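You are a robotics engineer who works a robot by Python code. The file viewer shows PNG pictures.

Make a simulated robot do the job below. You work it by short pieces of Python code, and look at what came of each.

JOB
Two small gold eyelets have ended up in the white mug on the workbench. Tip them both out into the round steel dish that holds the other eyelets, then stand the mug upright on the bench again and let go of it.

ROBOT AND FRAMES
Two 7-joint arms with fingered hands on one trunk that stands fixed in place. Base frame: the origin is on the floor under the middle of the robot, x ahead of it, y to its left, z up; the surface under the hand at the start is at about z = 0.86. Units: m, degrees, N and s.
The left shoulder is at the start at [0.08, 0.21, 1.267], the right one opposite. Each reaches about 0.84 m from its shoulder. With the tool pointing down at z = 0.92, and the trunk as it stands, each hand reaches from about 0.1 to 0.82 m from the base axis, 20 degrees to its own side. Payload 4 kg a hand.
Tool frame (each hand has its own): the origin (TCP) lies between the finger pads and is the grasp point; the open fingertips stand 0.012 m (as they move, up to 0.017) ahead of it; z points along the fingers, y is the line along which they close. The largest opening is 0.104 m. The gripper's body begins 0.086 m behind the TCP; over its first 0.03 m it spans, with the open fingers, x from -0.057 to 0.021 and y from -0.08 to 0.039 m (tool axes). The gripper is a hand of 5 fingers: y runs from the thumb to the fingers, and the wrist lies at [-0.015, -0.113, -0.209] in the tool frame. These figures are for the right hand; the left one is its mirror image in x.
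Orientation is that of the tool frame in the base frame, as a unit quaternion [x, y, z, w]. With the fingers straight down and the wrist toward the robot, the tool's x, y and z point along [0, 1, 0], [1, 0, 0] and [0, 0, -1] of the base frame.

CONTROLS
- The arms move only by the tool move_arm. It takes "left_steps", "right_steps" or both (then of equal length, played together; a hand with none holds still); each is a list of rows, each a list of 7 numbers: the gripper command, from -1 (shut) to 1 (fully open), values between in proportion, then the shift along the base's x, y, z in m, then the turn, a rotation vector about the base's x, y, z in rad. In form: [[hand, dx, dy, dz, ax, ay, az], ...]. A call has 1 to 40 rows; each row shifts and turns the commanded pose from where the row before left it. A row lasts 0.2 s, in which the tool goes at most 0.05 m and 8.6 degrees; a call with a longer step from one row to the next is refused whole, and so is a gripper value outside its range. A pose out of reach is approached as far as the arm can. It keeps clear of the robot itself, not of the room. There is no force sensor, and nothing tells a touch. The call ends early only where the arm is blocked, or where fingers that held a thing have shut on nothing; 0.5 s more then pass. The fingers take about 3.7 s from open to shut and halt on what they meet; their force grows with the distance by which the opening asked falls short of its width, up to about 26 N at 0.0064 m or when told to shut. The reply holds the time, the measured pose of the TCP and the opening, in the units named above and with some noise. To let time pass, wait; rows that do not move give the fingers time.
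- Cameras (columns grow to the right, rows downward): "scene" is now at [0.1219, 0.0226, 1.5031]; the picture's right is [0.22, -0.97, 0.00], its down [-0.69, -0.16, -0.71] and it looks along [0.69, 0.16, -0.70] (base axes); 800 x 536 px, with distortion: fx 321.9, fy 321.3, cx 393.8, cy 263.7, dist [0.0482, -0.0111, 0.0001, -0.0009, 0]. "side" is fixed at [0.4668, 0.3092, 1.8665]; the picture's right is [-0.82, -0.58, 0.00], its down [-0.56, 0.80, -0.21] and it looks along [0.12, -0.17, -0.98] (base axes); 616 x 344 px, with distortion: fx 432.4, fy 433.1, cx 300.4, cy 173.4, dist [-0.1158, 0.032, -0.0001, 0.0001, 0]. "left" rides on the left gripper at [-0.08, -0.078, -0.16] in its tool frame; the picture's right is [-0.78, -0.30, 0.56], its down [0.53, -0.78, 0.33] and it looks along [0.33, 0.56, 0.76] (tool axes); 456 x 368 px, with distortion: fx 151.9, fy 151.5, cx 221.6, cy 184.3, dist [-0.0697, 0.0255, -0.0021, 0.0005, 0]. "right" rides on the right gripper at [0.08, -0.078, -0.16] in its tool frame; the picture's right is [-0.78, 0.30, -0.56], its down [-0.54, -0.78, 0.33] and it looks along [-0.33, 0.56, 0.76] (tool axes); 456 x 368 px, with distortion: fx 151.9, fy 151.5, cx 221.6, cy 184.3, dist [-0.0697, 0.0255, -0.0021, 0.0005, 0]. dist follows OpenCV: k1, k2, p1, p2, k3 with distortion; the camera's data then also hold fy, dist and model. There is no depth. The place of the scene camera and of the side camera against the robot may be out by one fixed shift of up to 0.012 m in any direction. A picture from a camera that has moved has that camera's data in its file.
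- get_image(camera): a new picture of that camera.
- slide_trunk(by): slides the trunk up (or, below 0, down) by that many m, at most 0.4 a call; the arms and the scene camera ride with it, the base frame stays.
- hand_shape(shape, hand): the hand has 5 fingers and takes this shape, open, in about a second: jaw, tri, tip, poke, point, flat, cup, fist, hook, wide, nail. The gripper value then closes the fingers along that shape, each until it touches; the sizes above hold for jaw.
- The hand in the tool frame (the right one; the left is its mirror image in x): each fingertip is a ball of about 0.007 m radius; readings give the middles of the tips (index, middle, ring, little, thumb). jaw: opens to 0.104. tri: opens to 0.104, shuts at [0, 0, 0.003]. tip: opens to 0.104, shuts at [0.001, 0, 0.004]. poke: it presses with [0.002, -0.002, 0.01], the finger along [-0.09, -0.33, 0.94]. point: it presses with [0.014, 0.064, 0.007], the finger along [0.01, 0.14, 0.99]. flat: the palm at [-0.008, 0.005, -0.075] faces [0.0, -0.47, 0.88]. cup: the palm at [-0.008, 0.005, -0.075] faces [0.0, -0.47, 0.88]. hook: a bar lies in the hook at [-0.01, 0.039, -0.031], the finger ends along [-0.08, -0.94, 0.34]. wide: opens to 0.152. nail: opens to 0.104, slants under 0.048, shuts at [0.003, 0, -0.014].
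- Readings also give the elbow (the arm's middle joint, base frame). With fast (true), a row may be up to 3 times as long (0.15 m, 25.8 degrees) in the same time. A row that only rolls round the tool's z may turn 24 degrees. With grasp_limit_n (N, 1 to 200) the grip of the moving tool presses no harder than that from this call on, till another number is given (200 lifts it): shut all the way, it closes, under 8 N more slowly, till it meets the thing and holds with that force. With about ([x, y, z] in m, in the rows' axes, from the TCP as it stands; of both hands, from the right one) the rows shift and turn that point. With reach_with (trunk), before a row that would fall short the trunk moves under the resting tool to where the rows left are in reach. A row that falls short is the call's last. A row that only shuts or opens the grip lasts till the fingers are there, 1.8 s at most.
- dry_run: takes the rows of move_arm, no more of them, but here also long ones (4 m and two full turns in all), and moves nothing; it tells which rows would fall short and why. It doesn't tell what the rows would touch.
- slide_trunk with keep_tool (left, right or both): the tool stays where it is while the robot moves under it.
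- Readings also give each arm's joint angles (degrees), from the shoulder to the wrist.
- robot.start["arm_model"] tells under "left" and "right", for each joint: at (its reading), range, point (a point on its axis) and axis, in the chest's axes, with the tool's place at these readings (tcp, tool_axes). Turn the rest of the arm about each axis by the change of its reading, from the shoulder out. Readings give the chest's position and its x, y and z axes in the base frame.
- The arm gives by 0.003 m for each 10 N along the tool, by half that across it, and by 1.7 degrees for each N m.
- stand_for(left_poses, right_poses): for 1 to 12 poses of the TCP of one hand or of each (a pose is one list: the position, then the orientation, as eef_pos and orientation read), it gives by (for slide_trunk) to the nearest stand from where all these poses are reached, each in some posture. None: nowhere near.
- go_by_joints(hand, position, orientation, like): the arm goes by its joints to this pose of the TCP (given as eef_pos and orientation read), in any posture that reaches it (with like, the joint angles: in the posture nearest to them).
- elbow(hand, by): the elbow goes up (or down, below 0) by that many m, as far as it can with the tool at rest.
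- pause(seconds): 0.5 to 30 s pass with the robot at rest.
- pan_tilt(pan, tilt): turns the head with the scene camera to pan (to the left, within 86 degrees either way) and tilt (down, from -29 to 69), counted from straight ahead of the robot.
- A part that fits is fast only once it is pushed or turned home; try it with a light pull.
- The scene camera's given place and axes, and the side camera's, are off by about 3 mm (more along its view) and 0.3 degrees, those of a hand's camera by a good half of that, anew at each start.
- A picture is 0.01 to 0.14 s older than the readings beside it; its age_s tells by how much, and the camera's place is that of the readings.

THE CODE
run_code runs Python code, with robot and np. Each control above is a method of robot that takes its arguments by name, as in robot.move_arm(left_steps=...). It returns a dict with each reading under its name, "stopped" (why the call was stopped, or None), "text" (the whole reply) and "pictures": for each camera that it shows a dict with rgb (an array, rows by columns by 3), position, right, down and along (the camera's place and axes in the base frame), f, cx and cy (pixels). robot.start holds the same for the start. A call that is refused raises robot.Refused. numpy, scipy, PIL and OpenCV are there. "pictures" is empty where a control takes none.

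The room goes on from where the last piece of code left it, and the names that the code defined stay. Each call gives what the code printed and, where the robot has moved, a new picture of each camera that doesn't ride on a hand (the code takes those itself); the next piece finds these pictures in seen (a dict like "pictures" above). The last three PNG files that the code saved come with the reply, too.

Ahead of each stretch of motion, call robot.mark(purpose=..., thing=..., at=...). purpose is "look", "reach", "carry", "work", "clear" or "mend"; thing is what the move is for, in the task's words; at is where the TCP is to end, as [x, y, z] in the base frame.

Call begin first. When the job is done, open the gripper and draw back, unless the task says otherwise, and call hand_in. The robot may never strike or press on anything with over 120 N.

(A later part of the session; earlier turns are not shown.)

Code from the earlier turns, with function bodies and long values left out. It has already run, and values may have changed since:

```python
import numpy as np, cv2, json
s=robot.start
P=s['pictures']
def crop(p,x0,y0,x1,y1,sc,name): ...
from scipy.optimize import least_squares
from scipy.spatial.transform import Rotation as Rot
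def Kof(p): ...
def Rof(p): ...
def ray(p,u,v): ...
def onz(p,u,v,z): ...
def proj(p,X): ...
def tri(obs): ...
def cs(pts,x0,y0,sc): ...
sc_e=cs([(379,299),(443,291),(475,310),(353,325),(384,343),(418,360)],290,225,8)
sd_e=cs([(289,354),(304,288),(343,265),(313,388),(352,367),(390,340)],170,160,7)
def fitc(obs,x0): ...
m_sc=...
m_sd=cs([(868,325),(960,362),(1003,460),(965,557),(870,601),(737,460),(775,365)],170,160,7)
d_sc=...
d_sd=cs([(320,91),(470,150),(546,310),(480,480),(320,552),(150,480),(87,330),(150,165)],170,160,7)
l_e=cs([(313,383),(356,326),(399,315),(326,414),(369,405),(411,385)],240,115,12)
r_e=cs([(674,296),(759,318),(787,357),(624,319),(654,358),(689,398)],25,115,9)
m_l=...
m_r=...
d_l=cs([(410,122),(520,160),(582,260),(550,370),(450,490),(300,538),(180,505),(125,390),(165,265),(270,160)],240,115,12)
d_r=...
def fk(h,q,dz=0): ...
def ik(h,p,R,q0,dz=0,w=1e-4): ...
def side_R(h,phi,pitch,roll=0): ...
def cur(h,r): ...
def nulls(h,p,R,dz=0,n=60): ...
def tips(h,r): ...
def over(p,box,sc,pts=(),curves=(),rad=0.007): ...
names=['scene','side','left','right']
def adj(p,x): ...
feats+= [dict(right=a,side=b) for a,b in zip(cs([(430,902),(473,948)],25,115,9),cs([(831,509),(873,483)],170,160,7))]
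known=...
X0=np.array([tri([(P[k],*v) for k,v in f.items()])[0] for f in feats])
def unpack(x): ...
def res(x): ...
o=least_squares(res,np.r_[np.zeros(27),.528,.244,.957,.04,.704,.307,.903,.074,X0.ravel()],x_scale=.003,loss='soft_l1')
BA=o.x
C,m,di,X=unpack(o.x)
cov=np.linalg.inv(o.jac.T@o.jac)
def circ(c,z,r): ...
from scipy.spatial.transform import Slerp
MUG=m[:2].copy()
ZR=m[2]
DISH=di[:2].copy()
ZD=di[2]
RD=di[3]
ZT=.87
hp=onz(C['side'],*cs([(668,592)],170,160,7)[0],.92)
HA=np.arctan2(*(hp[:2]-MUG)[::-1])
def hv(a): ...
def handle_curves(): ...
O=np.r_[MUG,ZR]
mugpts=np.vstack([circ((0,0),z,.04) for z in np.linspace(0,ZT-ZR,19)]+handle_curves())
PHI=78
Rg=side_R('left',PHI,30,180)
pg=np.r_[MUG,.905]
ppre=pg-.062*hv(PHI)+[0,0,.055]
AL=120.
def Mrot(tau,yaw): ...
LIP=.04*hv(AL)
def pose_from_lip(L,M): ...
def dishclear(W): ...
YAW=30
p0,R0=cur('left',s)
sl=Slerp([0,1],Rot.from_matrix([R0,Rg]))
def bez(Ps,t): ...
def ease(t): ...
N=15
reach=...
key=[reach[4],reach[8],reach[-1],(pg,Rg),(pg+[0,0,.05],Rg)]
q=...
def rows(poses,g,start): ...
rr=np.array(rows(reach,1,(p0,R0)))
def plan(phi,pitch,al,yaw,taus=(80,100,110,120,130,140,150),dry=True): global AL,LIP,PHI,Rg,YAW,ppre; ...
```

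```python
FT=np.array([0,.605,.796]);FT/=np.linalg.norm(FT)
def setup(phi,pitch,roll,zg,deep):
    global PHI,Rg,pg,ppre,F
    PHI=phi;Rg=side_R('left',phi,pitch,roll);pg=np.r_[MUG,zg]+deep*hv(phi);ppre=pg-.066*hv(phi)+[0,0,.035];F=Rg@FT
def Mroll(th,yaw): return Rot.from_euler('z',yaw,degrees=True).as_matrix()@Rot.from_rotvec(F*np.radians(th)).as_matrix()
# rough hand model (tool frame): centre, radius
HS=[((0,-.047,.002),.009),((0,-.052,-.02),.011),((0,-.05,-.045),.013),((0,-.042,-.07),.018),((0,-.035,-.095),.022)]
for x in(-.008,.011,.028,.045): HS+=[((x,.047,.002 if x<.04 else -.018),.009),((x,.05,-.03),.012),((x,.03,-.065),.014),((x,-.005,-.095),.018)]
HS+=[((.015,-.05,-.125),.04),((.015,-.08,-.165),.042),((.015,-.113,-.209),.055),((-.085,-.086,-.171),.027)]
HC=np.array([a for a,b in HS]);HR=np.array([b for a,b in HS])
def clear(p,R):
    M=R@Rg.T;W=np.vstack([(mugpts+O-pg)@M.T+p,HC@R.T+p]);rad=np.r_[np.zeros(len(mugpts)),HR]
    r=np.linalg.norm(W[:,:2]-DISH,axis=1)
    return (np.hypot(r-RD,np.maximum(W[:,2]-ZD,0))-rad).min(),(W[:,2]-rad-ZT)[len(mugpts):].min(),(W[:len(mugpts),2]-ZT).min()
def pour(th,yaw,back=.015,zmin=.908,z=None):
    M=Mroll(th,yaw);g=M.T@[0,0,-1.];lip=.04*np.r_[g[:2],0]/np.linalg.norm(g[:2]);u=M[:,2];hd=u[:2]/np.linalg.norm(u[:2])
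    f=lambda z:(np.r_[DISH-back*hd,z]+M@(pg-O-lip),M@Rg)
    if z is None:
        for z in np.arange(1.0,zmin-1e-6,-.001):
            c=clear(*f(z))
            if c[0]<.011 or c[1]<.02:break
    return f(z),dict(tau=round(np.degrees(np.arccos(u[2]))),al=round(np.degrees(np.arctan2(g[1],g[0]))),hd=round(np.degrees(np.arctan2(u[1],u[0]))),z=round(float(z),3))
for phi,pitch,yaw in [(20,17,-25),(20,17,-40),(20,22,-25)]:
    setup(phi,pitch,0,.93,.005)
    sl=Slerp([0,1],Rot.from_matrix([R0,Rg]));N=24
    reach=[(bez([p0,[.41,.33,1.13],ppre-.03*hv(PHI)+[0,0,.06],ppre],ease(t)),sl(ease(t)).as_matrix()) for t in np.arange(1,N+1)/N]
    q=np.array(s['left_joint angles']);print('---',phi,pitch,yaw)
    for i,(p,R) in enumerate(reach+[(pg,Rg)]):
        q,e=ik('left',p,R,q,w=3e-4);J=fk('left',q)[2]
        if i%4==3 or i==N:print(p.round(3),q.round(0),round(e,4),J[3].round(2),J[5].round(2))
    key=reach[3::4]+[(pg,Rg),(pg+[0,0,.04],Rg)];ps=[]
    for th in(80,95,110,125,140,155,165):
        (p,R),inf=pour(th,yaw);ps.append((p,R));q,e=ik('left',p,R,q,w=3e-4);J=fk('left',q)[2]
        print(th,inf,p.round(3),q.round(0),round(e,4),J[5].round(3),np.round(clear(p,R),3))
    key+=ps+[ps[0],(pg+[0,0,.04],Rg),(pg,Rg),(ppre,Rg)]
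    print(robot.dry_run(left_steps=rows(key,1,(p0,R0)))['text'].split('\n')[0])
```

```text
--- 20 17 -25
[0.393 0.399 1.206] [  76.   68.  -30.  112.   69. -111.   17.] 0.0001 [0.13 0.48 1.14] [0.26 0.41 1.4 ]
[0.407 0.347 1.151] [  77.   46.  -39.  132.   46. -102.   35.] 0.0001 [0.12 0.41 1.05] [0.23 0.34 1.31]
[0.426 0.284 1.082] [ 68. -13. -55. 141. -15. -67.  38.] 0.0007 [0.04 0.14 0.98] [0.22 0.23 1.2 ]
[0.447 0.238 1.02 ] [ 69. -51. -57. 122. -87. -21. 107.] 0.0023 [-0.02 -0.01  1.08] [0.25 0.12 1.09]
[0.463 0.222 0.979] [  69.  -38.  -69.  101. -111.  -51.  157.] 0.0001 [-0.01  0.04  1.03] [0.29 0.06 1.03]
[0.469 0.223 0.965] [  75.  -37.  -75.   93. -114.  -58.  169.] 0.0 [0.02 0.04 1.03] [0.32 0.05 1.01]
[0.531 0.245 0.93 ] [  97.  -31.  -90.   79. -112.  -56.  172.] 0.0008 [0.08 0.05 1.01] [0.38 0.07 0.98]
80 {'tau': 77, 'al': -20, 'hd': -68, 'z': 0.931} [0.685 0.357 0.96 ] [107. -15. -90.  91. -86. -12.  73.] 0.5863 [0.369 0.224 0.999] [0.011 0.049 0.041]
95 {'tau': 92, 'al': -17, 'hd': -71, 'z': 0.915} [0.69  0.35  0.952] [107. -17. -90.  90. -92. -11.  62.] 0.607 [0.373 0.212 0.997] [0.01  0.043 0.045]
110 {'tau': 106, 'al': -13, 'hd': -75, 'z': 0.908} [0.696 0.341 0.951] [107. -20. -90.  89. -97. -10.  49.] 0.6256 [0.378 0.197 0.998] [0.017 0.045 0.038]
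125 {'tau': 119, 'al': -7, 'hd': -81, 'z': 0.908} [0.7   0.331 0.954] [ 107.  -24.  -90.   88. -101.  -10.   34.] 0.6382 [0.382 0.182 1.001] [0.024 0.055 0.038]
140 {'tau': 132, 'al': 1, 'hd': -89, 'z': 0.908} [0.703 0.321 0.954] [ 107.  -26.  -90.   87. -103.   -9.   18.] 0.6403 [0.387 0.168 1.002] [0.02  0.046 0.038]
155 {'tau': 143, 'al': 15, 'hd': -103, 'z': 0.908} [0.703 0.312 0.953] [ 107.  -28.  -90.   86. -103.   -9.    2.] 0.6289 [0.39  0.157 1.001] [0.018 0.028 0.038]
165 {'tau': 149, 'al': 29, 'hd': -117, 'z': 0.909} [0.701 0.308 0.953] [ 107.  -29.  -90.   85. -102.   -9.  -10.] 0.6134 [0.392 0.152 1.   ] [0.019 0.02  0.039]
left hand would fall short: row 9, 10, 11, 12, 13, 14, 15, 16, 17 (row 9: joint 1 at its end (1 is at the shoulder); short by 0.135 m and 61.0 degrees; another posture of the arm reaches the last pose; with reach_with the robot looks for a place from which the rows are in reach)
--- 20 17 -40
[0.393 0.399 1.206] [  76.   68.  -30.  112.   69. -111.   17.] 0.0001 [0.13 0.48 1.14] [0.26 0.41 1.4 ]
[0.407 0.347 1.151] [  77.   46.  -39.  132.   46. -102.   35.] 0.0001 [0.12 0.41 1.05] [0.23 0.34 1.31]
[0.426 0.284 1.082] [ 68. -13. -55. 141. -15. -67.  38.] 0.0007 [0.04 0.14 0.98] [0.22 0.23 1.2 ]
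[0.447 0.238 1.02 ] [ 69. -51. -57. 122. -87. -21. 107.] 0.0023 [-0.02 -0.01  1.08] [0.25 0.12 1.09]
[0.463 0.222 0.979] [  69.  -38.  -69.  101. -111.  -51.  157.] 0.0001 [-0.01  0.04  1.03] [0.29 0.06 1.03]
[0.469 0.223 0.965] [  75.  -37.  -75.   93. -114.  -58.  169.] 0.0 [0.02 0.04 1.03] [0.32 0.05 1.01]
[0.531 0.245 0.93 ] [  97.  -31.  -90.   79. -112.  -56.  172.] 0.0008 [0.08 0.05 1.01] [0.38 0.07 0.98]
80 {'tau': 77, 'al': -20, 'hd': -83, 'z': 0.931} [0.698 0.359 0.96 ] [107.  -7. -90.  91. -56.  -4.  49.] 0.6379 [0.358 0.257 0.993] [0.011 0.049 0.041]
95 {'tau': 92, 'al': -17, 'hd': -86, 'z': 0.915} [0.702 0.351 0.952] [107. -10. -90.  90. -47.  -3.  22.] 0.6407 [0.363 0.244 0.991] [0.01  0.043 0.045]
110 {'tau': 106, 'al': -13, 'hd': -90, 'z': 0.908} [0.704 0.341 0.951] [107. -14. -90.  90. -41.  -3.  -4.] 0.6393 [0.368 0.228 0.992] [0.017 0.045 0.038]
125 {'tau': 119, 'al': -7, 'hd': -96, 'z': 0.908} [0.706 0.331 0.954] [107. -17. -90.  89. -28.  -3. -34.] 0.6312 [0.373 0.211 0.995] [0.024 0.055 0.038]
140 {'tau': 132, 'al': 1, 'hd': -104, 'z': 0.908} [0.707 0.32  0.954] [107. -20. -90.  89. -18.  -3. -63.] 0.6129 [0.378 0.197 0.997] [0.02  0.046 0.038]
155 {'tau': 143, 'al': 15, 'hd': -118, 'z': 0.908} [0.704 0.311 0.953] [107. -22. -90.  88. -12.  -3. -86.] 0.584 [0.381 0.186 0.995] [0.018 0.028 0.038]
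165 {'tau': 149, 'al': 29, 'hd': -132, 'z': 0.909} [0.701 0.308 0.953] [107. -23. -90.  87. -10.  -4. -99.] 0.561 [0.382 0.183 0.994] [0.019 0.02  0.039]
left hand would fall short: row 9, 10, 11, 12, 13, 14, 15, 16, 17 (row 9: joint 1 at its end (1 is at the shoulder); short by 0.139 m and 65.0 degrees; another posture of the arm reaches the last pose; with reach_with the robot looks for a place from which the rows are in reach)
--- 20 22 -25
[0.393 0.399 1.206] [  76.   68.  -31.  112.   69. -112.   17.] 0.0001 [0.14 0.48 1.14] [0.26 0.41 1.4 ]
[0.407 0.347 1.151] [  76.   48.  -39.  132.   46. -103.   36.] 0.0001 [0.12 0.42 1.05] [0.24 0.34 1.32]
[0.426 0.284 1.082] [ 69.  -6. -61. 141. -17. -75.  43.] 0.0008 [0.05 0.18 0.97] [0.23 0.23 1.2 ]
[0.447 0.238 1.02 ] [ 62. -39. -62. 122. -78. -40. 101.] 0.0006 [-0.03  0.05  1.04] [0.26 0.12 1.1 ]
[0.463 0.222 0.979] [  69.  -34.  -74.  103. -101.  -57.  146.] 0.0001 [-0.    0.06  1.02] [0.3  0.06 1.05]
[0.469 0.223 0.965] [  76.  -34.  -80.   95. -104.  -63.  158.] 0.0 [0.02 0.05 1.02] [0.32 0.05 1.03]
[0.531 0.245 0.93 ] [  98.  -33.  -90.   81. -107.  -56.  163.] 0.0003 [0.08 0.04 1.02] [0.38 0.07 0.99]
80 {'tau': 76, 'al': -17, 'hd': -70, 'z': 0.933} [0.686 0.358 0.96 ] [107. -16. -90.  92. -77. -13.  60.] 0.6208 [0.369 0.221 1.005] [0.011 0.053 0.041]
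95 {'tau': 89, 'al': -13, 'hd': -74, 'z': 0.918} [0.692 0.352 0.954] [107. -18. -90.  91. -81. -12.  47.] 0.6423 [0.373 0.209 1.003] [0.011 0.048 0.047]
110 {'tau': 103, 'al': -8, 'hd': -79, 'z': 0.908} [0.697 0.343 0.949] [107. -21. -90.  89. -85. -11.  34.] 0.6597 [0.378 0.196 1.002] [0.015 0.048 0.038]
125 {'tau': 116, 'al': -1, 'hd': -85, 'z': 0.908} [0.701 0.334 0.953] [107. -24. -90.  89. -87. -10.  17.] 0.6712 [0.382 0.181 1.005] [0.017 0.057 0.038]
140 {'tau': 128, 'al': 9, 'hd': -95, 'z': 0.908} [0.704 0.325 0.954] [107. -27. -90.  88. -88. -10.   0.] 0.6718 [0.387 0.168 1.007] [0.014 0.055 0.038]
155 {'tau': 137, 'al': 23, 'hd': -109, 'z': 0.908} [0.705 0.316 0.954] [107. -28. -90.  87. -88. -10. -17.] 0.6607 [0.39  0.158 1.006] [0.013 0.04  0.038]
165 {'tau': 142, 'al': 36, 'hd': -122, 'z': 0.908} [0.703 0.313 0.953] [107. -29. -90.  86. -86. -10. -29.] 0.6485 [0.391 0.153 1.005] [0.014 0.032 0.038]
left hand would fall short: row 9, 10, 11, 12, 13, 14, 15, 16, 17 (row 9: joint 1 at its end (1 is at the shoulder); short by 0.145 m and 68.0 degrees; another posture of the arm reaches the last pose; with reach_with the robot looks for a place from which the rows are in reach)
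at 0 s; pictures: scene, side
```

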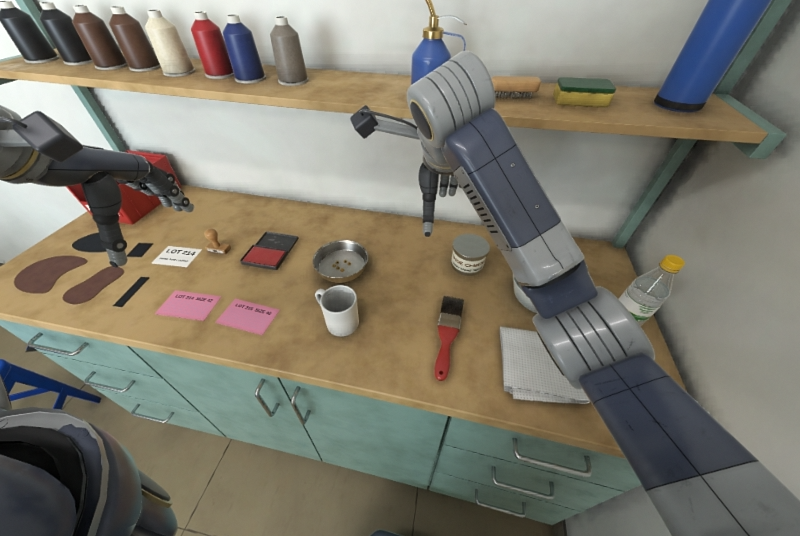

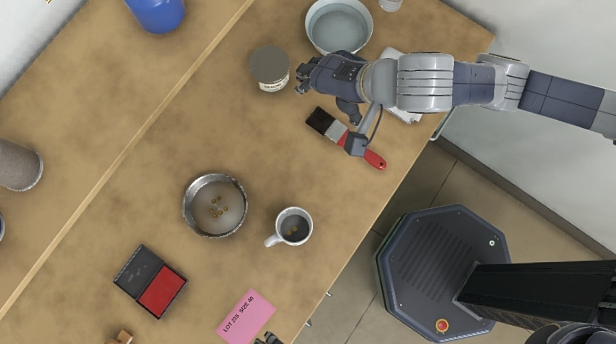

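```python
def Mt(tau,al,eta): return Rot.from_euler('z',eta-al,degrees=True).as_matrix()@Rot.from_rotvec(hv(al+90)*np.radians(tau)).as_matrix()
def pour2(tau,al,eta,back=.015,zmin=.908,z=None):
    M=Mt(tau,al,eta);f=lambda z:(np.r_[DISH-back*hv(eta)[:2],z]+M@(pg-O-.04*hv(al)),M@Rg)
    if z is None:
        for z in np.arange(1.0,zmin-1e-6,-.001):
            c=clear(*f(z))
            if c[0]<.011 or c[1]<.02:break
    return f(z),round(float(z),3)
for phi,psi,eta in [(60,-60,-115),(60,-60,-140),(60,-75,-120),(60,-95,-110),(50,-55,-130)]:
    setup(phi,30,180,.904,0.);ppre=pg-.062*hv(phi)+[0,0,.05]
    sl=Slerp([0,1],Rot.from_matrix([R0,Rg]));N=15
    reach=[(bez([p0,[.42,.31,1.17],ppre-.035*hv(PHI)+[0,0,.10],ppre],ease(t)),sl(ease(min(1,t*1.08))).as_matrix()) for t in np.arange(1,N+1)/N]
    q=np.array(s['left_joint angles']);print('---',phi,psi,eta)
    for i,(p,R) in enumerate(reach+[(pg,Rg)]):
        q,e=ik('left',p,R,q,w=3e-4);J=fk('left',q)[2]
        if i>=N-1:print(p.round(3),q.round(0),round(e,4),J[3].round(2),J[5].round(2),np.round(clear(p,R),3))
    key=reach[4::5]+[(pg,Rg),(pg+[0,0,.04],Rg)];ps=[]
    for tau in(75,90,100,110,120,135,150):
        (p,R),z=pour2(tau,phi+psi,eta);ps.append((p,R));q,e=ik('left',p,R,q,w=3e-4);J=fk('left',q)[2]
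        print(tau,z,p.round(3),q.round(0),round(e,4),J[5].round(3),np.round(clear(p,R),3),round(np.degrees(Rot.from_matrix(R@Rg.T).magnitude())))
    key+=ps+[ps[0],(pg+[0,0,.04],Rg),(pg,Rg),(ppre,Rg)]
    print(robot.dry_run(left_steps=rows(key,1,(p0,R0)))['text'].split('\n')[0])
```

```text
--- 60 -60 -115
[0.495 0.19  0.954] [  38.   61. -117.  108.  -12.  -93.   35.] 0.0 [0.28 0.39 1.13] [0.31 0.1  1.07] [0.113 0.067 0.05 ]
[0.526 0.243 0.904] [  46.   62. -123.   98.  -15.  -79.   41.] 0.0002 [0.26 0.42 1.13] [0.34 0.15 1.02] [0.064 0.017 0.   ]
75 0.941 [0.735 0.379 0.965] [  24.   93. -145.   30.  -36.   49.   -6.] 0.0025 [0.622 0.359 1.174] [0.01  0.045 0.048] 130
90 0.928 [0.732 0.372 0.968] [  23.   97. -147.   46.  -65.   36.   21.] 0.001 [0.597 0.305 1.153] [0.011 0.04  0.058] 135
100 0.92 [0.728 0.365 0.969] [  21.   97. -147.   52.  -91.   37.   43.] 0.0008 [0.581 0.27  1.131] [0.011 0.037 0.05 ] 140
110 0.911 [0.724 0.356 0.968] [  19.   94. -147.   55. -112.   43.   61.] 0.0005 [0.566 0.238 1.102] [0.011 0.028 0.041] 144
120 0.908 [0.72  0.347 0.971] [  16.   91. -147.   56. -126.   52.   71.] 0.0003 [0.553 0.21  1.072] [0.016 0.026 0.038] 149
135 0.908 [0.713 0.331 0.976] [  12.   84. -147.   53. -140.   66.   77.] 0.0002 [0.537 0.177 1.024] [0.014 0.026 0.038] 156
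150 0.924 [0.705 0.315 0.992] [   8.   77. -147.   48. -150.   78.   78.] 0.0001 [0.528 0.156 0.983] [0.011 0.042 0.054] 164
left hand would fall short: row 6, 13 (row 6: joint 7 at its end (1 is at the shoulder); short by 0.008 m and 4.0 degrees; another posture of the arm reaches the last pose; with reach_with the robot looks for a place from which the rows are in reach)
--- 60 -60 -140
[0.495 0.19  0.954] [  38.   61. -117.  108.  -12.  -93.   35.] 0.0 [0.28 0.39 1.13] [0.31 0.1  1.07] [0.113 0.067 0.05 ]
[0.526 0.243 0.904] [  46.   62. -123.   98.  -15.  -79.   41.] 0.0002 [0.26 0.42 1.13] [0.34 0.15 1.02] [0.064 0.017 0.   ]
75 0.941 [0.762 0.358 0.965] [  18.   82. -137.    2.  -30.   64.  -45.] 0.0225 [0.646 0.385 1.173] [0.01  0.045 0.048] 149
90 0.928 [0.756 0.353 0.968] [  25.   94. -147.   38.  -38.   33.  -30.] 0.001 [0.606 0.349 1.153] [0.011 0.04  0.058] 152
100 0.92 [0.75  0.348 0.969] [  27.   96. -147.   50.  -69.   20.   -2.] 0.0017 [0.577 0.325 1.131] [0.011 0.037 0.05 ] 155
110 0.911 [0.743 0.342 0.968] [  32.   92. -137.   58. -125.   24.   40.] 0.0021 [0.55  0.302 1.102] [0.011 0.028 0.041] 157
120 0.908 [0.735 0.335 0.971] [  35.   86. -131.   63. -156.   35.   58.] 0.0007 [0.526 0.282 1.072] [0.016 0.026 0.038] 160
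135 0.908 [0.722 0.324 0.976] [  24.   88. -147.   65. -164.   49.   81.] 0.0783 [0.507 0.244 1.038] [0.014 0.026 0.038] 165
150 0.924 [0.708 0.313 0.992] [  18.   85. -147.   64. -164.   66.   80.] 0.2001 [0.499 0.201 1.016] [0.011 0.042 0.054] 170
left hand would fall short: row 6, 11, 12, 13 (row 6: joint 4 at its end (1 is at the shoulder); short by 0.004 m and 1.0 degrees; another posture of the arm reaches the last pose; with reach_with the robot looks for a place from which the rows are in reach)
--- 60 -75 -120
[0.495 0.19  0.954] [  38.   61. -117.  108.  -12.  -93.   35.] 0.0 [0.28 0.39 1.13] [0.31 0.1  1.07] [0.113 0.067 0.05 ]
[0.526 0.243 0.904] [  46.   62. -123.   98.  -15.  -79.   41.] 0.0002 [0.26 0.42 1.13] [0.34 0.15 1.02] [0.064 0.017 0.   ]
75 0.947 [0.741 0.376 0.971] [  33.   93. -137.   43.  -36.   31.  -11.] 0.0018 [0.584 0.381 1.151] [0.01  0.047 0.054] 122
90 0.93 [0.737 0.369 0.97 ] [  30.   97. -147.   55.  -75.   15.   29.] 0.0029 [0.559 0.337 1.125] [0.01  0.041 0.06 ] 129
100 0.922 [0.733 0.362 0.971] [  33.   92. -136.   60. -127.   24.   65.] 0.0019 [0.542 0.308 1.103] [0.011 0.033 0.052] 134
110 0.913 [0.729 0.354 0.97 ] [  33.   88. -134.   63. -151.   35.   79.] 0.0005 [0.527 0.282 1.075] [0.01  0.025 0.043] 139
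120 0.908 [0.723 0.345 0.971] [  31.   85. -135.   64. -164.   45.   86.] 0.0002 [0.514 0.259 1.046] [0.013 0.021 0.038] 145
135 0.914 [0.715 0.33  0.982] [  21.   85. -147.   62. -164.   59.   94.] 0.0466 [0.504 0.223 1.016] [0.01  0.028 0.044] 153
150 0.931 [0.706 0.315 0.999] [  15.   81. -147.   59. -164.   72.   88.] 0.1342 [0.504 0.188 0.995] [0.01  0.043 0.061] 162
left hand would fall short: row 11, 12, 13, 14, 15, 16 (row 11: joint 3, 5 at its end (1 is at the shoulder); short by 0.009 m and 7.0 degrees; another posture of the arm reaches the last pose; with reach_with the robot looks for a place from which the rows are in reach)
--- 60 -95 -110
[0.495 0.19  0.954] [  38.   61. -117.  108.  -12.  -93.   35.] 0.0 [0.28 0.39 1.13] [0.31 0.1  1.07] [0.113 0.067 0.05 ]
[0.526 0.243 0.904] [  46.   62. -123.   98.  -15.  -79.   41.] 0.0002 [0.26 0.42 1.13] [0.34 0.15 1.02] [0.064 0.017 0.   ]
75 0.951 [0.729 0.382 0.975] [  36.   96. -147.   60.  -23.   -4.   -3.] 0.0035 [0.526 0.362 1.1  ] [0.011 0.045 0.058] 102
90 0.941 [0.726 0.374 0.981] [  33.   94. -147.   64.    4.  -21.  -39.] 0.0012 [0.514 0.326 1.079] [0.011 0.047 0.071] 112
100 0.932 [0.723 0.367 0.981] [  32.   91. -147.   65.    3.  -32.  -46.] 0.0001 [0.506 0.304 1.057] [0.01  0.04  0.062] 119
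110 0.924 [0.72  0.358 0.981] [  30.   88. -147.   65.    1.  -42.  -52.] 0.0001 [0.499 0.285 1.032] [0.011 0.033 0.054] 126
120 0.915 [0.717 0.348 0.978] [  28.   83. -147.   62.   -2.  -51.  -58.] 0.0001 [0.493 0.269 1.004] [0.01  0.025 0.045] 133
135 0.928 [0.711 0.332 0.996] [  25.   80. -147.   61.   -6.  -63.  -66.] 0.0001 [0.487 0.251 0.982] [0.01  0.038 0.058] 145
150 0.941 [0.705 0.315 1.009] [  24.   75. -147.   57.  -12.  -72.  -75.] 0.0001 [0.483 0.243 0.957] [0.01  0.031 0.071] 156
every row is in reach
--- 50 -55 -130
[0.486 0.196 0.954] [  53.   57. -121.  114.  -21.  -80.   26.] 0.0 [0.22 0.43 1.11] [0.29 0.14 1.07] [0.119 0.067 0.05 ]
[0.526 0.243 0.904] [  58.   59. -124.  101.  -24.  -65.   33.] 0.0002 [0.21 0.44 1.12] [0.33 0.18 1.02] [0.064 0.017 0.   ]
75 0.938 [0.753 0.368 0.962] [  17.   83. -137.    5.  -38.   65.  -32.] 0.0084 [0.65  0.368 1.178] [0.01  0.043 0.045] 137
90 0.927 [0.747 0.362 0.967] [  22.   95. -147.   38.  -52.   39.   -8.] 0.001 [0.613 0.321 1.16 ] [0.011 0.04  0.057] 142
100 0.918 [0.742 0.356 0.967] [  23.   96. -147.   49.  -81.   32.   18.] 0.001 [0.587 0.291 1.137] [0.01  0.037 0.048] 145
110 0.91 [0.736 0.349 0.967] [  22.   95. -147.   56. -112.   34.   46.] 0.001 [0.564 0.263 1.108] [0.011 0.03  0.04 ] 149
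120 0.908 [0.73  0.341 0.971] [  21.   93. -147.   60. -133.   43.   64.] 0.0005 [0.543 0.238 1.079] [0.017 0.028 0.038] 153
135 0.908 [0.719 0.327 0.976] [  18.   86. -147.   60. -152.   59.   76.] 0.0003 [0.518 0.209 1.029] [0.015 0.028 0.038] 160
150 0.921 [0.707 0.314 0.989] [  16.   79. -147.   57. -164.   73.   79.] 0.0002 [0.503 0.191 0.984] [0.01  0.041 0.051] 166
left hand would fall short: row 14, 15, 16 (row 14: joint 5 at its end (1 is at the shoulder); short by 0.062 m and 33.0 degrees; another posture of the arm reaches the last pose; with reach_with the robot looks for a place from which the rows are in reach)
at 0 s; pictures: scene, side
```

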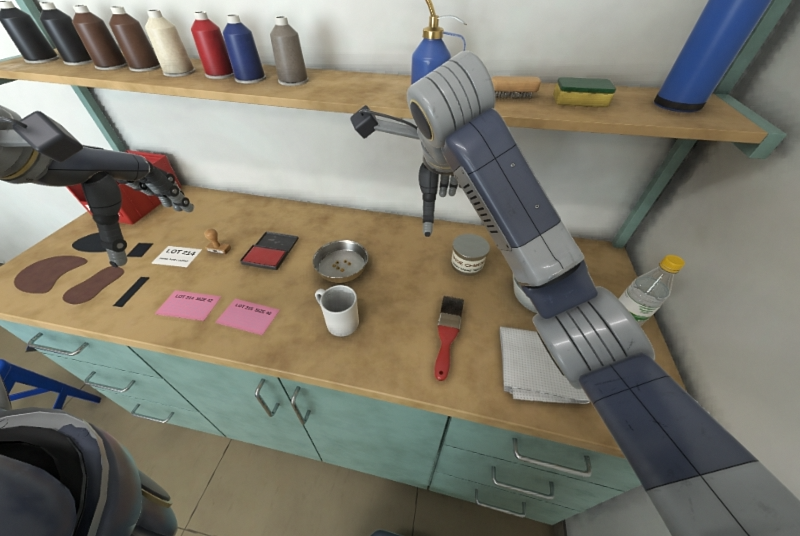

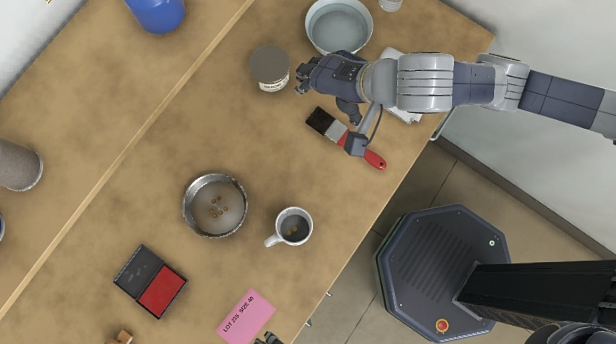

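```python
def Mroll(th,yaw,db=None):
    db=DB if db is None else db
    az=np.degrees(np.arctan2(F[1],F[0]))
    return Rot.from_euler('z',yaw,degrees=True).as_matrix()@Rot.from_rotvec(hv(az+90)*np.radians(db)).as_matrix()@Rot.from_rotvec(F*np.radians(th)).as_matrix()
for phi,pitch,yaw,DB in [(66,30,10,0),(66,30,20,0),(66,30,15,7),(60,30,15,5)]:
    setup(phi,pitch,180,.904,0.);ppre=pg-.062*hv(phi)+[0,0,.05]
    sl=Slerp([0,1],Rot.from_matrix([R0,Rg]));N=15
    reach=[(bez([p0,[.42,.31,1.17],ppre-.035*hv(PHI)+[0,0,.10],ppre],ease(t)),sl(ease(min(1,t*1.08))).as_matrix()) for t in np.arange(1,N+1)/N]
    q=np.array(s['left_joint angles']);print('---',phi,pitch,yaw,DB)
    for i,(p,R) in enumerate(reach+[(pg,Rg)]):
        q,e=ik('left',p,R,q,w=3e-4);J=fk('left',q)[2]
        if i>=N-1:print(p.round(3),q.round(0),round(e,4),J[3].round(2),J[5].round(2),np.round(clear(p,R),3))
    key=reach[4::5]+[(pg,Rg),(pg+[0,0,.04],Rg)];ps=[]
    for th in(80,95,110,125,140,155,170):
        (p,R),inf=pour(th,yaw);ps.append((p,R));q,e=ik('left',p,R,q,w=3e-4);J=fk('left',q)[2]
        print(th,inf,p.round(3),q.round(0),round(e,4),J[3].round(2),J[5].round(3),np.round(clear(p,R),3))
    key+=ps+[ps[0],(pg+[0,0,.04],Rg),(pg,Rg),(ppre,Rg)]
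    print(robot.dry_run(left_steps=rows(key,1,(p0,R0)))['text'].split('\n')[0])
```

```text
--- 66 30 10 0
[0.501 0.187 0.954] [  32.   62. -114.  103.   -6.  -99.   39.] 0.0 [0.3  0.37 1.13] [0.33 0.07 1.07] [0.109 0.067 0.05 ]
[0.526 0.243 0.904] [  40.   63. -122.   95.  -10.  -85.   44.] 0.0002 [0.28 0.4  1.14] [0.35 0.13 1.02] [0.063 0.017 0.   ]
80 {'tau': 72, 'al': -47, 'hd': -74, 'z': 0.951} [0.679 0.385 0.972] [  29.   83. -133.   65.   19.  -59.  -25.] 0.0009 [0.34 0.37 1.25] [0.511 0.231 1.043] [0.011 0.038 0.054]
95 {'tau': 85, 'al': -42, 'hd': -79, 'z': 0.947} [0.687 0.38  0.982] [  27.   86. -137.   65.   22.  -57.  -37.] 0.0001 [0.34 0.36 1.26] [0.513 0.231 1.047] [0.011 0.044 0.069]
110 {'tau': 97, 'al': -36, 'hd': -85, 'z': 0.937} [0.696 0.372 0.984] [  24.   87. -142.   64.   25.  -56.  -49.] 0.0001 [0.35 0.34 1.27] [0.515 0.229 1.044] [0.011 0.046 0.067]
125 {'tau': 109, 'al': -28, 'hd': -93, 'z': 0.924} [0.704 0.362 0.98 ] [  21.   88. -146.   62.   27.  -55.  -61.] 0.0001 [0.36 0.33 1.27] [0.517 0.227 1.038] [0.01  0.033 0.054]
140 {'tau': 119, 'al': -18, 'hd': -103, 'z': 0.911} [0.712 0.351 0.973] [  20.   87. -147.   61.   28.  -54.  -76.] 0.0001 [0.36 0.32 1.27] [0.518 0.224 1.031] [0.011 0.022 0.041]
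155 {'tau': 127, 'al': -4, 'hd': -116, 'z': 0.908} [0.717 0.339 0.974] [  20.   87. -147.   61.   29.  -54.  -91.] 0.0001 [0.36 0.32 1.27] [0.519 0.221 1.034] [0.016 0.022 0.038]
170 {'tau': 132, 'al': 12, 'hd': -133, 'z': 0.908} [0.722 0.329 0.975] [  19.   88. -147.   62.   30.  -54. -106.] 0.0001 [0.36 0.32 1.27] [0.521 0.219 1.041] [0.014 0.029 0.038]
every row is in reach
--- 66 30 20 0
[0.501 0.187 0.954] [  32.   62. -114.  103.   -6.  -99.   39.] 0.0 [0.3  0.37 1.13] [0.33 0.07 1.07] [0.109 0.067 0.05 ]
[0.526 0.243 0.904] [  40.   63. -122.   95.  -10.  -85.   44.] 0.0002 [0.28 0.4  1.14] [0.35 0.13 1.02] [0.063 0.017 0.   ]
80 {'tau': 72, 'al': -47, 'hd': -64, 'z': 0.951} [0.666 0.379 0.972] [  26.   79. -124.   60.   22.  -69.  -30.] 0.0009 [0.34 0.36 1.22] [0.527 0.199 1.043] [0.011 0.038 0.054]
95 {'tau': 85, 'al': -42, 'hd': -69, 'z': 0.947} [0.675 0.376 0.982] [  25.   81. -127.   60.   25.  -68.  -44.] 0.0001 [0.34 0.35 1.23] [0.529 0.199 1.047] [0.011 0.044 0.069]
110 {'tau': 97, 'al': -36, 'hd': -75, 'z': 0.937} [0.685 0.37  0.984] [  23.   82. -131.   59.   28.  -67.  -57.] 0.0001 [0.35 0.34 1.24] [0.531 0.198 1.044] [0.011 0.046 0.067]
125 {'tau': 109, 'al': -28, 'hd': -83, 'z': 0.924} [0.695 0.362 0.98 ] [  21.   82. -134.   57.   30.  -65.  -70.] 0.0001 [0.36 0.33 1.24] [0.534 0.196 1.038] [0.01  0.033 0.054]
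140 {'tau': 119, 'al': -18, 'hd': -93, 'z': 0.911} [0.704 0.352 0.973] [  18.   82. -138.   55.   33.  -64.  -83.] 0.0001 [0.36 0.32 1.24] [0.536 0.193 1.031] [0.011 0.022 0.041]
155 {'tau': 127, 'al': -4, 'hd': -106, 'z': 0.908} [0.712 0.341 0.974] [  17.   84. -141.   55.   36.  -63.  -97.] 0.0001 [0.36 0.31 1.25] [0.537 0.19  1.034] [0.016 0.022 0.038]
170 {'tau': 132, 'al': 12, 'hd': -123, 'z': 0.908} [0.718 0.332 0.975] [  15.   86. -143.   56.   39.  -62. -111.] 0.0001 [0.37 0.3  1.26] [0.539 0.189 1.041] [0.014 0.029 0.038]
every row is in reach
--- 66 30 15 7
[0.501 0.187 0.954] [  32.   62. -114.  103.   -6.  -99.   39.] 0.0 [0.3  0.37 1.13] [0.33 0.07 1.07] [0.109 0.067 0.05 ]
[0.526 0.243 0.904] [  40.   63. -122.   95.  -10.  -85.   44.] 0.0002 [0.28 0.4  1.14] [0.35 0.13 1.02] [0.063 0.017 0.   ]
80 {'tau': 70, 'al': -40, 'hd': -66, 'z': 0.953} [0.669 0.382 0.972] [  30.   83. -125.   65.   28.  -61.  -35.] 0.0011 [0.33 0.37 1.24] [0.523 0.221 1.07 ] [0.01  0.04  0.053]
95 {'tau': 82, 'al': -35, 'hd': -73, 'z': 0.948} [0.68 0.38 0.98] [  28.   86. -129.   64.   31.  -59.  -48.] 0.0001 [0.34 0.37 1.26] [0.526 0.222 1.072] [0.011 0.045 0.066]
110 {'tau': 94, 'al': -30, 'hd': -80, 'z': 0.938} [0.691 0.374 0.982] [  26.   87. -133.   63.   34.  -57.  -61.] 0.0001 [0.34 0.36 1.26] [0.53  0.222 1.07 ] [0.011 0.046 0.068]
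125 {'tau': 105, 'al': -22, 'hd': -89, 'z': 0.926} [0.701 0.366 0.979] [  24.   88. -137.   61.   37.  -56.  -74.] 0.0001 [0.35 0.34 1.27] [0.533 0.221 1.064] [0.011 0.035 0.056]
140 {'tau': 114, 'al': -13, 'hd': -100, 'z': 0.912} [0.711 0.357 0.971] [  21.   88. -140.   59.   39.  -54.  -87.] 0.0001 [0.36 0.33 1.27] [0.536 0.219 1.057] [0.01  0.023 0.042]
155 {'tau': 121, 'al': 0, 'hd': -113, 'z': 0.908} [0.719 0.346 0.971] [  19.   89. -144.   59.   42.  -52. -101.] 0.0002 [0.36 0.32 1.28] [0.538 0.217 1.059] [0.015 0.023 0.038]
170 {'tau': 125, 'al': 14, 'hd': -129, 'z': 0.909} [0.725 0.337 0.974] [  18.   91. -147.   59.   45.  -51. -115.] 0.0002 [0.36 0.31 1.29] [0.542 0.216 1.067] [0.011 0.03  0.039]
every row is in reach
--- 60 30 15 5
[0.495 0.19  0.954] [  38.   61. -117.  108.  -12.  -93.   35.] 0.0 [0.28 0.39 1.13] [0.31 0.1  1.07] [0.113 0.067 0.05 ]
[0.526 0.243 0.904] [  46.   62. -123.   98.  -15.  -79.   41.] 0.0002 [0.26 0.42 1.13] [0.34 0.15 1.02] [0.064 0.017 0.   ]
80 {'tau': 71, 'al': -48, 'hd': -73, 'z': 0.952} [0.678 0.385 0.971] [  31.   85. -130.   67.   23.  -55.  -31.] 0.0011 [0.33 0.38 1.25] [0.513 0.238 1.062] [0.01  0.038 0.052]
95 {'tau': 83, 'al': -43, 'hd': -79, 'z': 0.947} [0.688 0.381 0.98 ] [  29.   87. -135.   66.   27.  -53.  -43.] 0.0001 [0.34 0.37 1.27] [0.516 0.239 1.064] [0.01  0.044 0.066]
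110 {'tau': 95, 'al': -37, 'hd': -86, 'z': 0.937} [0.697 0.374 0.982] [  26.   89. -139.   65.   29.  -52.  -55.] 0.0001 [0.34 0.36 1.28] [0.519 0.238 1.062] [0.01  0.045 0.067]
125 {'tau': 106, 'al': -30, 'hd': -95, 'z': 0.925} [0.707 0.365 0.979] [  23.   90. -144.   63.   32.  -50.  -67.] 0.0001 [0.35 0.34 1.28] [0.522 0.236 1.057] [0.01  0.034 0.055]
140 {'tau': 115, 'al': -20, 'hd': -106, 'z': 0.912} [0.715 0.354 0.972] [  21.   90. -147.   62.   33.  -49.  -80.] 0.0001 [0.36 0.33 1.28] [0.524 0.234 1.05 ] [0.01  0.023 0.042]
155 {'tau': 123, 'al': -7, 'hd': -119, 'z': 0.908} [0.721 0.343 0.972] [  21.   90. -147.   62.   34.  -48.  -95.] 0.0002 [0.36 0.33 1.28] [0.526 0.231 1.052] [0.015 0.023 0.038]
170 {'tau': 127, 'al': 8, 'hd': -135, 'z': 0.908} [0.727 0.332 0.974] [  20.   91. -147.   62.   35.  -48. -111.] 0.0002 [0.36 0.32 1.29] [0.529 0.23  1.059] [0.015 0.029 0.038]
every row is in reach
at 0 s; pictures: scene, side
```

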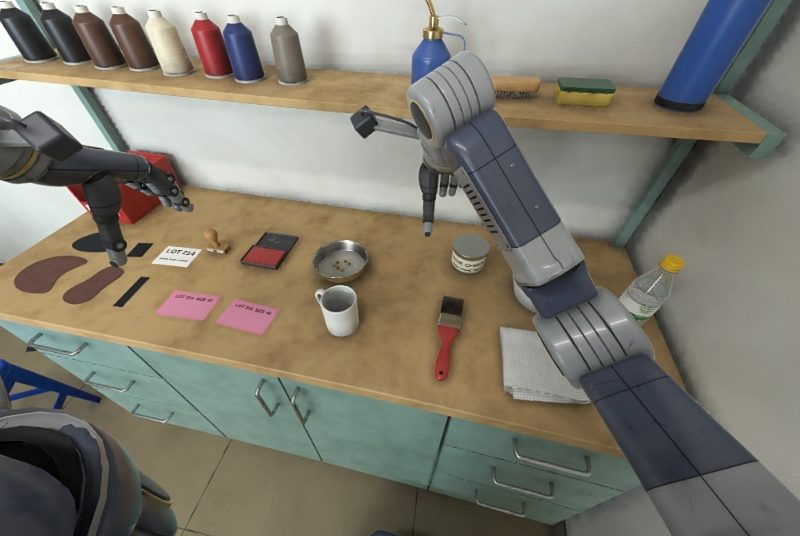

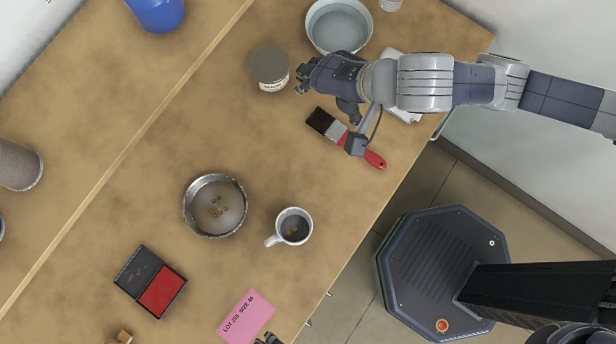

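```python
setup(66,30,180,.904,0.);ppre=pg-.066*hv(PHI)+[0,0,.05]
sl=Slerp([0,1],Rot.from_matrix([R0,Rg]));N=15
reach=[(bez([p0,[.42,.30,1.16],ppre-.04*hv(PHI)+[0,0,.075],ppre],ease(t)),sl(ease(min(1,t*1.08))).as_matrix()) for t in np.arange(1,N+1)/N]
T=np.array(s['left_fingertips'])
def mugdist(W): return np.hypot(np.maximum(np.linalg.norm(W[:,:2]-MUG,axis=1)-.04,0),np.maximum(W[:,2]-ZR,0)).min()
dm=[round(mugdist(T@R.T+p)-.008,3) for p,R in reach];print(dm)
rr=rows(reach,1,(p0,R0));t=robot.dry_run(left_steps=rr)['text'];print(t)
assert min(dm)>.02 and t.startswith('every')
robot.mark(purpose='reach',thing='white mug',at=pg.tolist())
r=robot.move_arm(left_steps=rr);print(r['text'])
def getp(c):
    g=robot.get_image(camera=c);p=g['pictures'][c];i=names.index(c);y=BA[3+6*i:9+6*i].copy()
    if i<2:y[:3]+=BA[:3]
    return p if c=='left' else adj(p,y)
L=getp('left')
mc=[circ(MUG,ZR,.04),circ(MUG,ZT,.04),circ(DISH,ZD,RD)]
over(L,(120,80,400,320),4,tips('left',r),mc).save('a.png')
S=getp('side');over(S,(230,150,400,280),7,tips('left',r),mc).save('b.png')
```

```text
[np.float64(0.291), np.float64(0.278), np.float64(0.257), np.float64(0.231), np.float64(0.2), np.float64(0.169), np.float64(0.139), np.float64(0.108), np.float64(0.079), np.float64(0.06), np.float64(0.049), np.float64(0.044), np.float64(0.039), np.float64(0.036), np.float64(0.035)]
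every row is in reach
left fingertips at the last pose, as now bent (base frame): [[0.551, 0.157, 0.948], [0.555, 0.166, 0.963], [0.558, 0.17, 0.979], [0.552, 0.163, 1.002], [0.445, 0.207, 0.954]]
clock: 4.2
left_eef_pos: [0.4972, 0.1808, 0.9557]
left_orientation: [0.727, 0.471, 0.42, -0.271]
left_grip_width: 0.1036
left_shape: jaw
left_fingertips: [[-0.0064, 0.058, 0.0026], [0.011, 0.0593, 0.0036], [0.0278, 0.0602, 0.0], [0.0432, 0.0571, -0.0191], [0.0005, -0.0589, 0.0021]]
left_joint angles: [25.7, 71.0, -119.7, 103.8, 3.5, -100.9, 49.4]
left_elbow: [0.3315, 0.3486, 1.176]
right_eef_pos: [0.5805, 0.06, 1.1864]
right_orientation: [0.707, 0.707, -0.001, 0.0]
right_grip_width: 0.1039
right_shape: jaw
right_fingertips: [[0.0056, 0.0585, 0.0033], [-0.0104, 0.0594, 0.0044], [-0.0278, 0.0593, -0.0004], [-0.0434, 0.0564, -0.0188], [0.0, -0.0583, 0.0018]]
right_joint angles: [-14.6, 78.0, -34.4, 66.8, 15.0, -106.9, 41.9]
right_elbow: [0.3618, -0.1481, 1.1857]
left joints allow a turn about the tool's z of: [110.0, -160.0]
trunk travel left (down, up): [-0.642, 0.198]
chest position: [0.0051, 0.0009, 1.2663]
chest axes: [[1.0, 0.0, -0.0031], [0.0, 1.0, -0.0007], [0.0031, 0.0007, 1.0]]
head pan, tilt: [12.9, 44.5]
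at 4 s; pictures: scene, side, a.png, b.png
```

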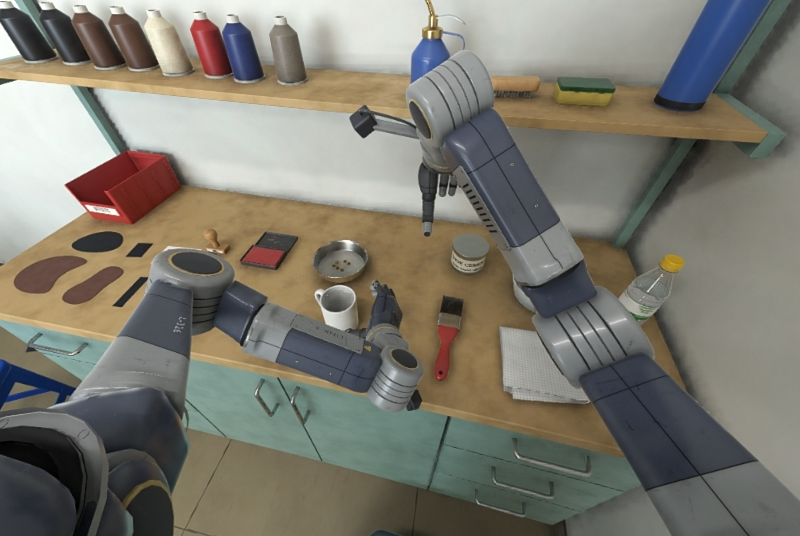

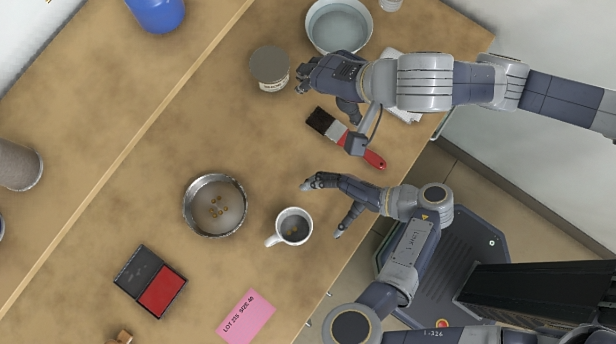

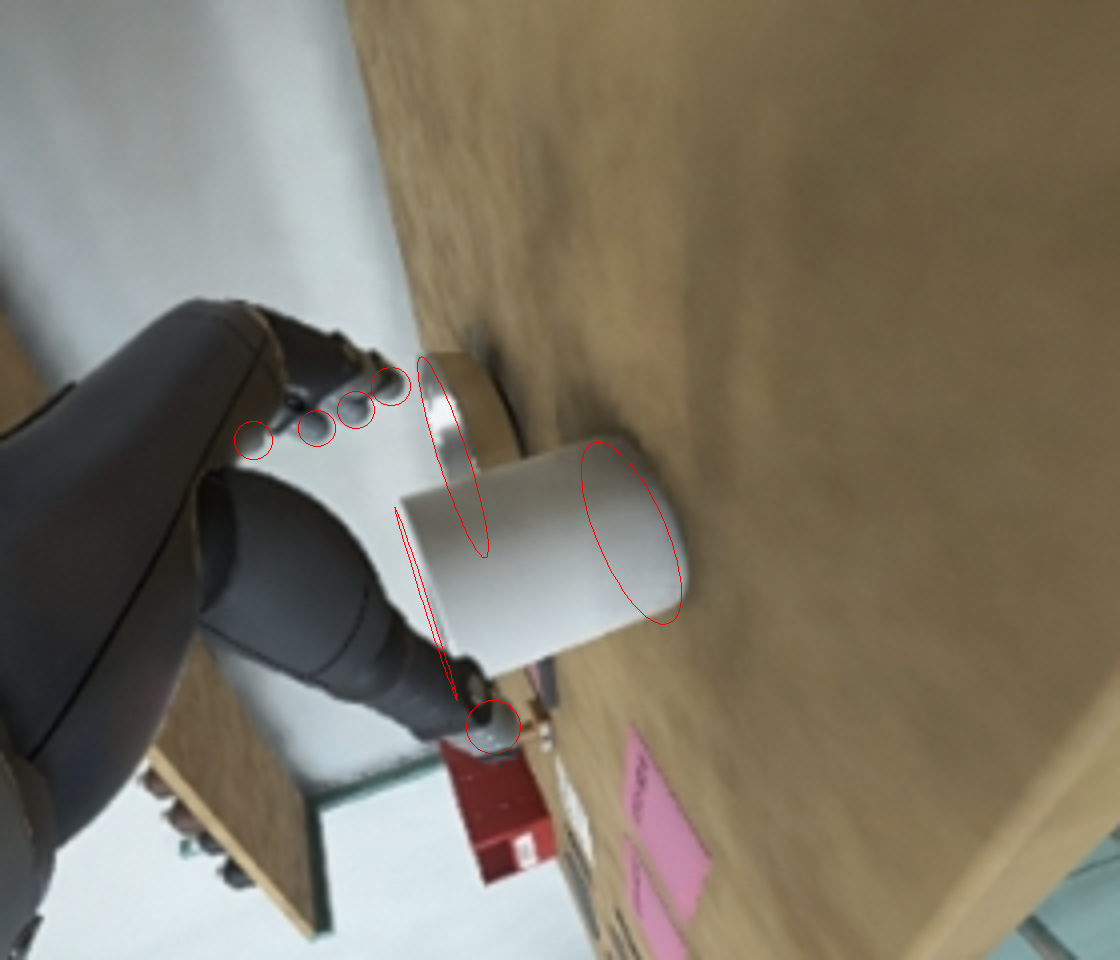

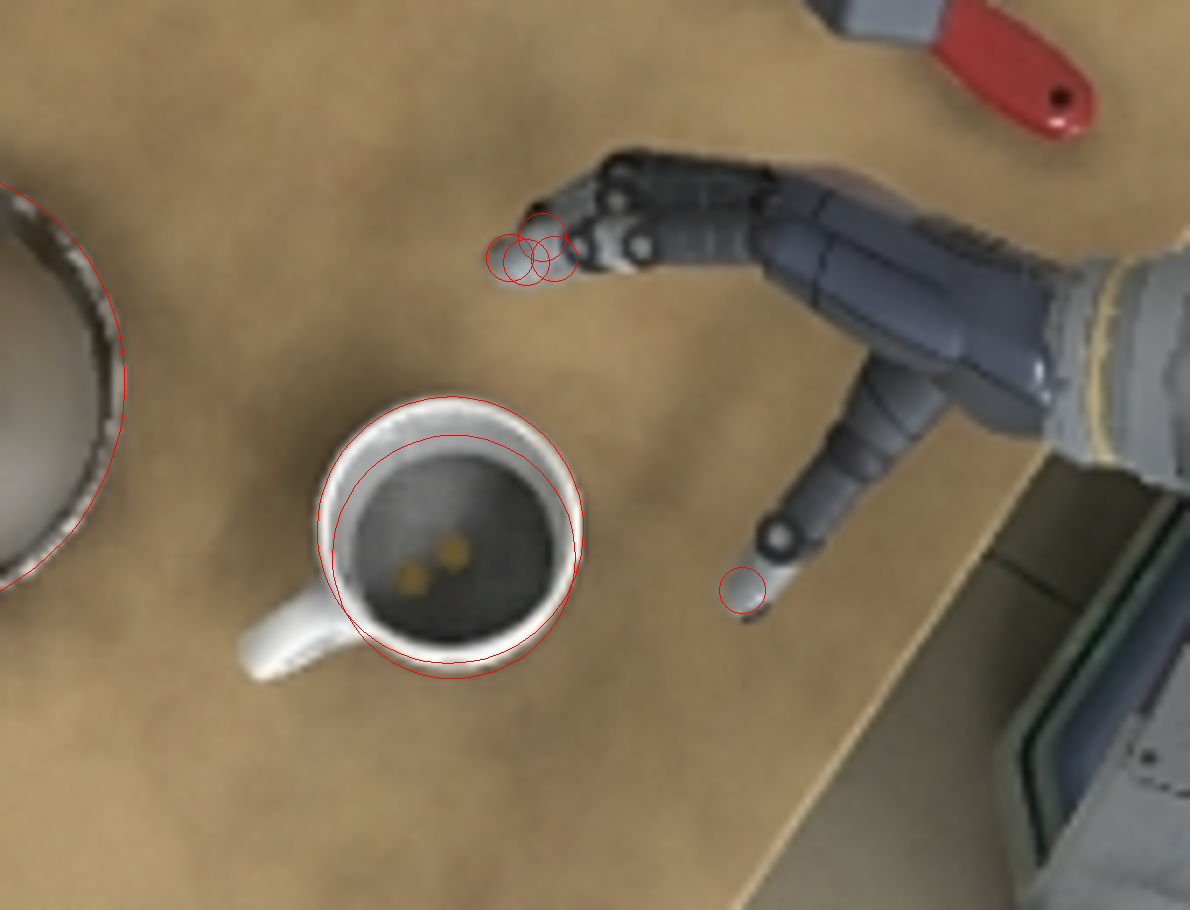

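```python
Rr=getp('right');Sc=getp('scene')
pc,Rc=cur('left',r)
def ghost(a,zg):
    c=pc+a*hv(PHI);return [circ(c,pc[2]+.957-zg,.04)]
over(Rr,(20,190,150,300),8,tips('left',r),ghost(.004,.9)).save('a.png')
over(Sc,(310,265,430,375),8,tips('left',r),ghost(.004,.9)).save('b.png')
over(S,(280,160,400,250),9,tips('left',r),ghost(.004,.9)).save('c.png')
for nm,(u,v) in dict(rimL=(401,497),rim2=(452,655),base=(688,570),base2=(655,475)).items():
    o_,d_=ray(L,*cs([(u,v)],120,80,4)[0]);t=((MUG-o_[:2])@d_[:2])/(d_[:2]@d_[:2]);Xc=o_+t*d_;off=np.linalg.norm(Xc[:2]-MUG)
    t2=t-np.sqrt(max(.04**2-off**2,0))/np.linalg.norm(d_[:2]);print(nm,off.round(4),(o_+t2*d_).round(4))
o_,d_=ray(L,*cs([(421,352)],120,80,4)[0]);t=((DISH-o_[:2])@d_[:2])/(d_[:2]@d_[:2]);print('dish rim',o_+t*d_,np.linalg.norm((o_+t*d_)[:2]-DISH))
```

```text
rimL 0.043 [0.5533 0.2099 0.9561]
rim2 0.0238 [0.4881 0.2317 0.9574]
base 0.0235 [0.4882 0.2313 0.8664]
base2 0.0182 [0.5136 0.2055 0.8644]
dish rim [0.73581733 0.23817504 0.90532103] 0.07714701789335016
at 4 s; pictures: a.png, b.png, c.png
```

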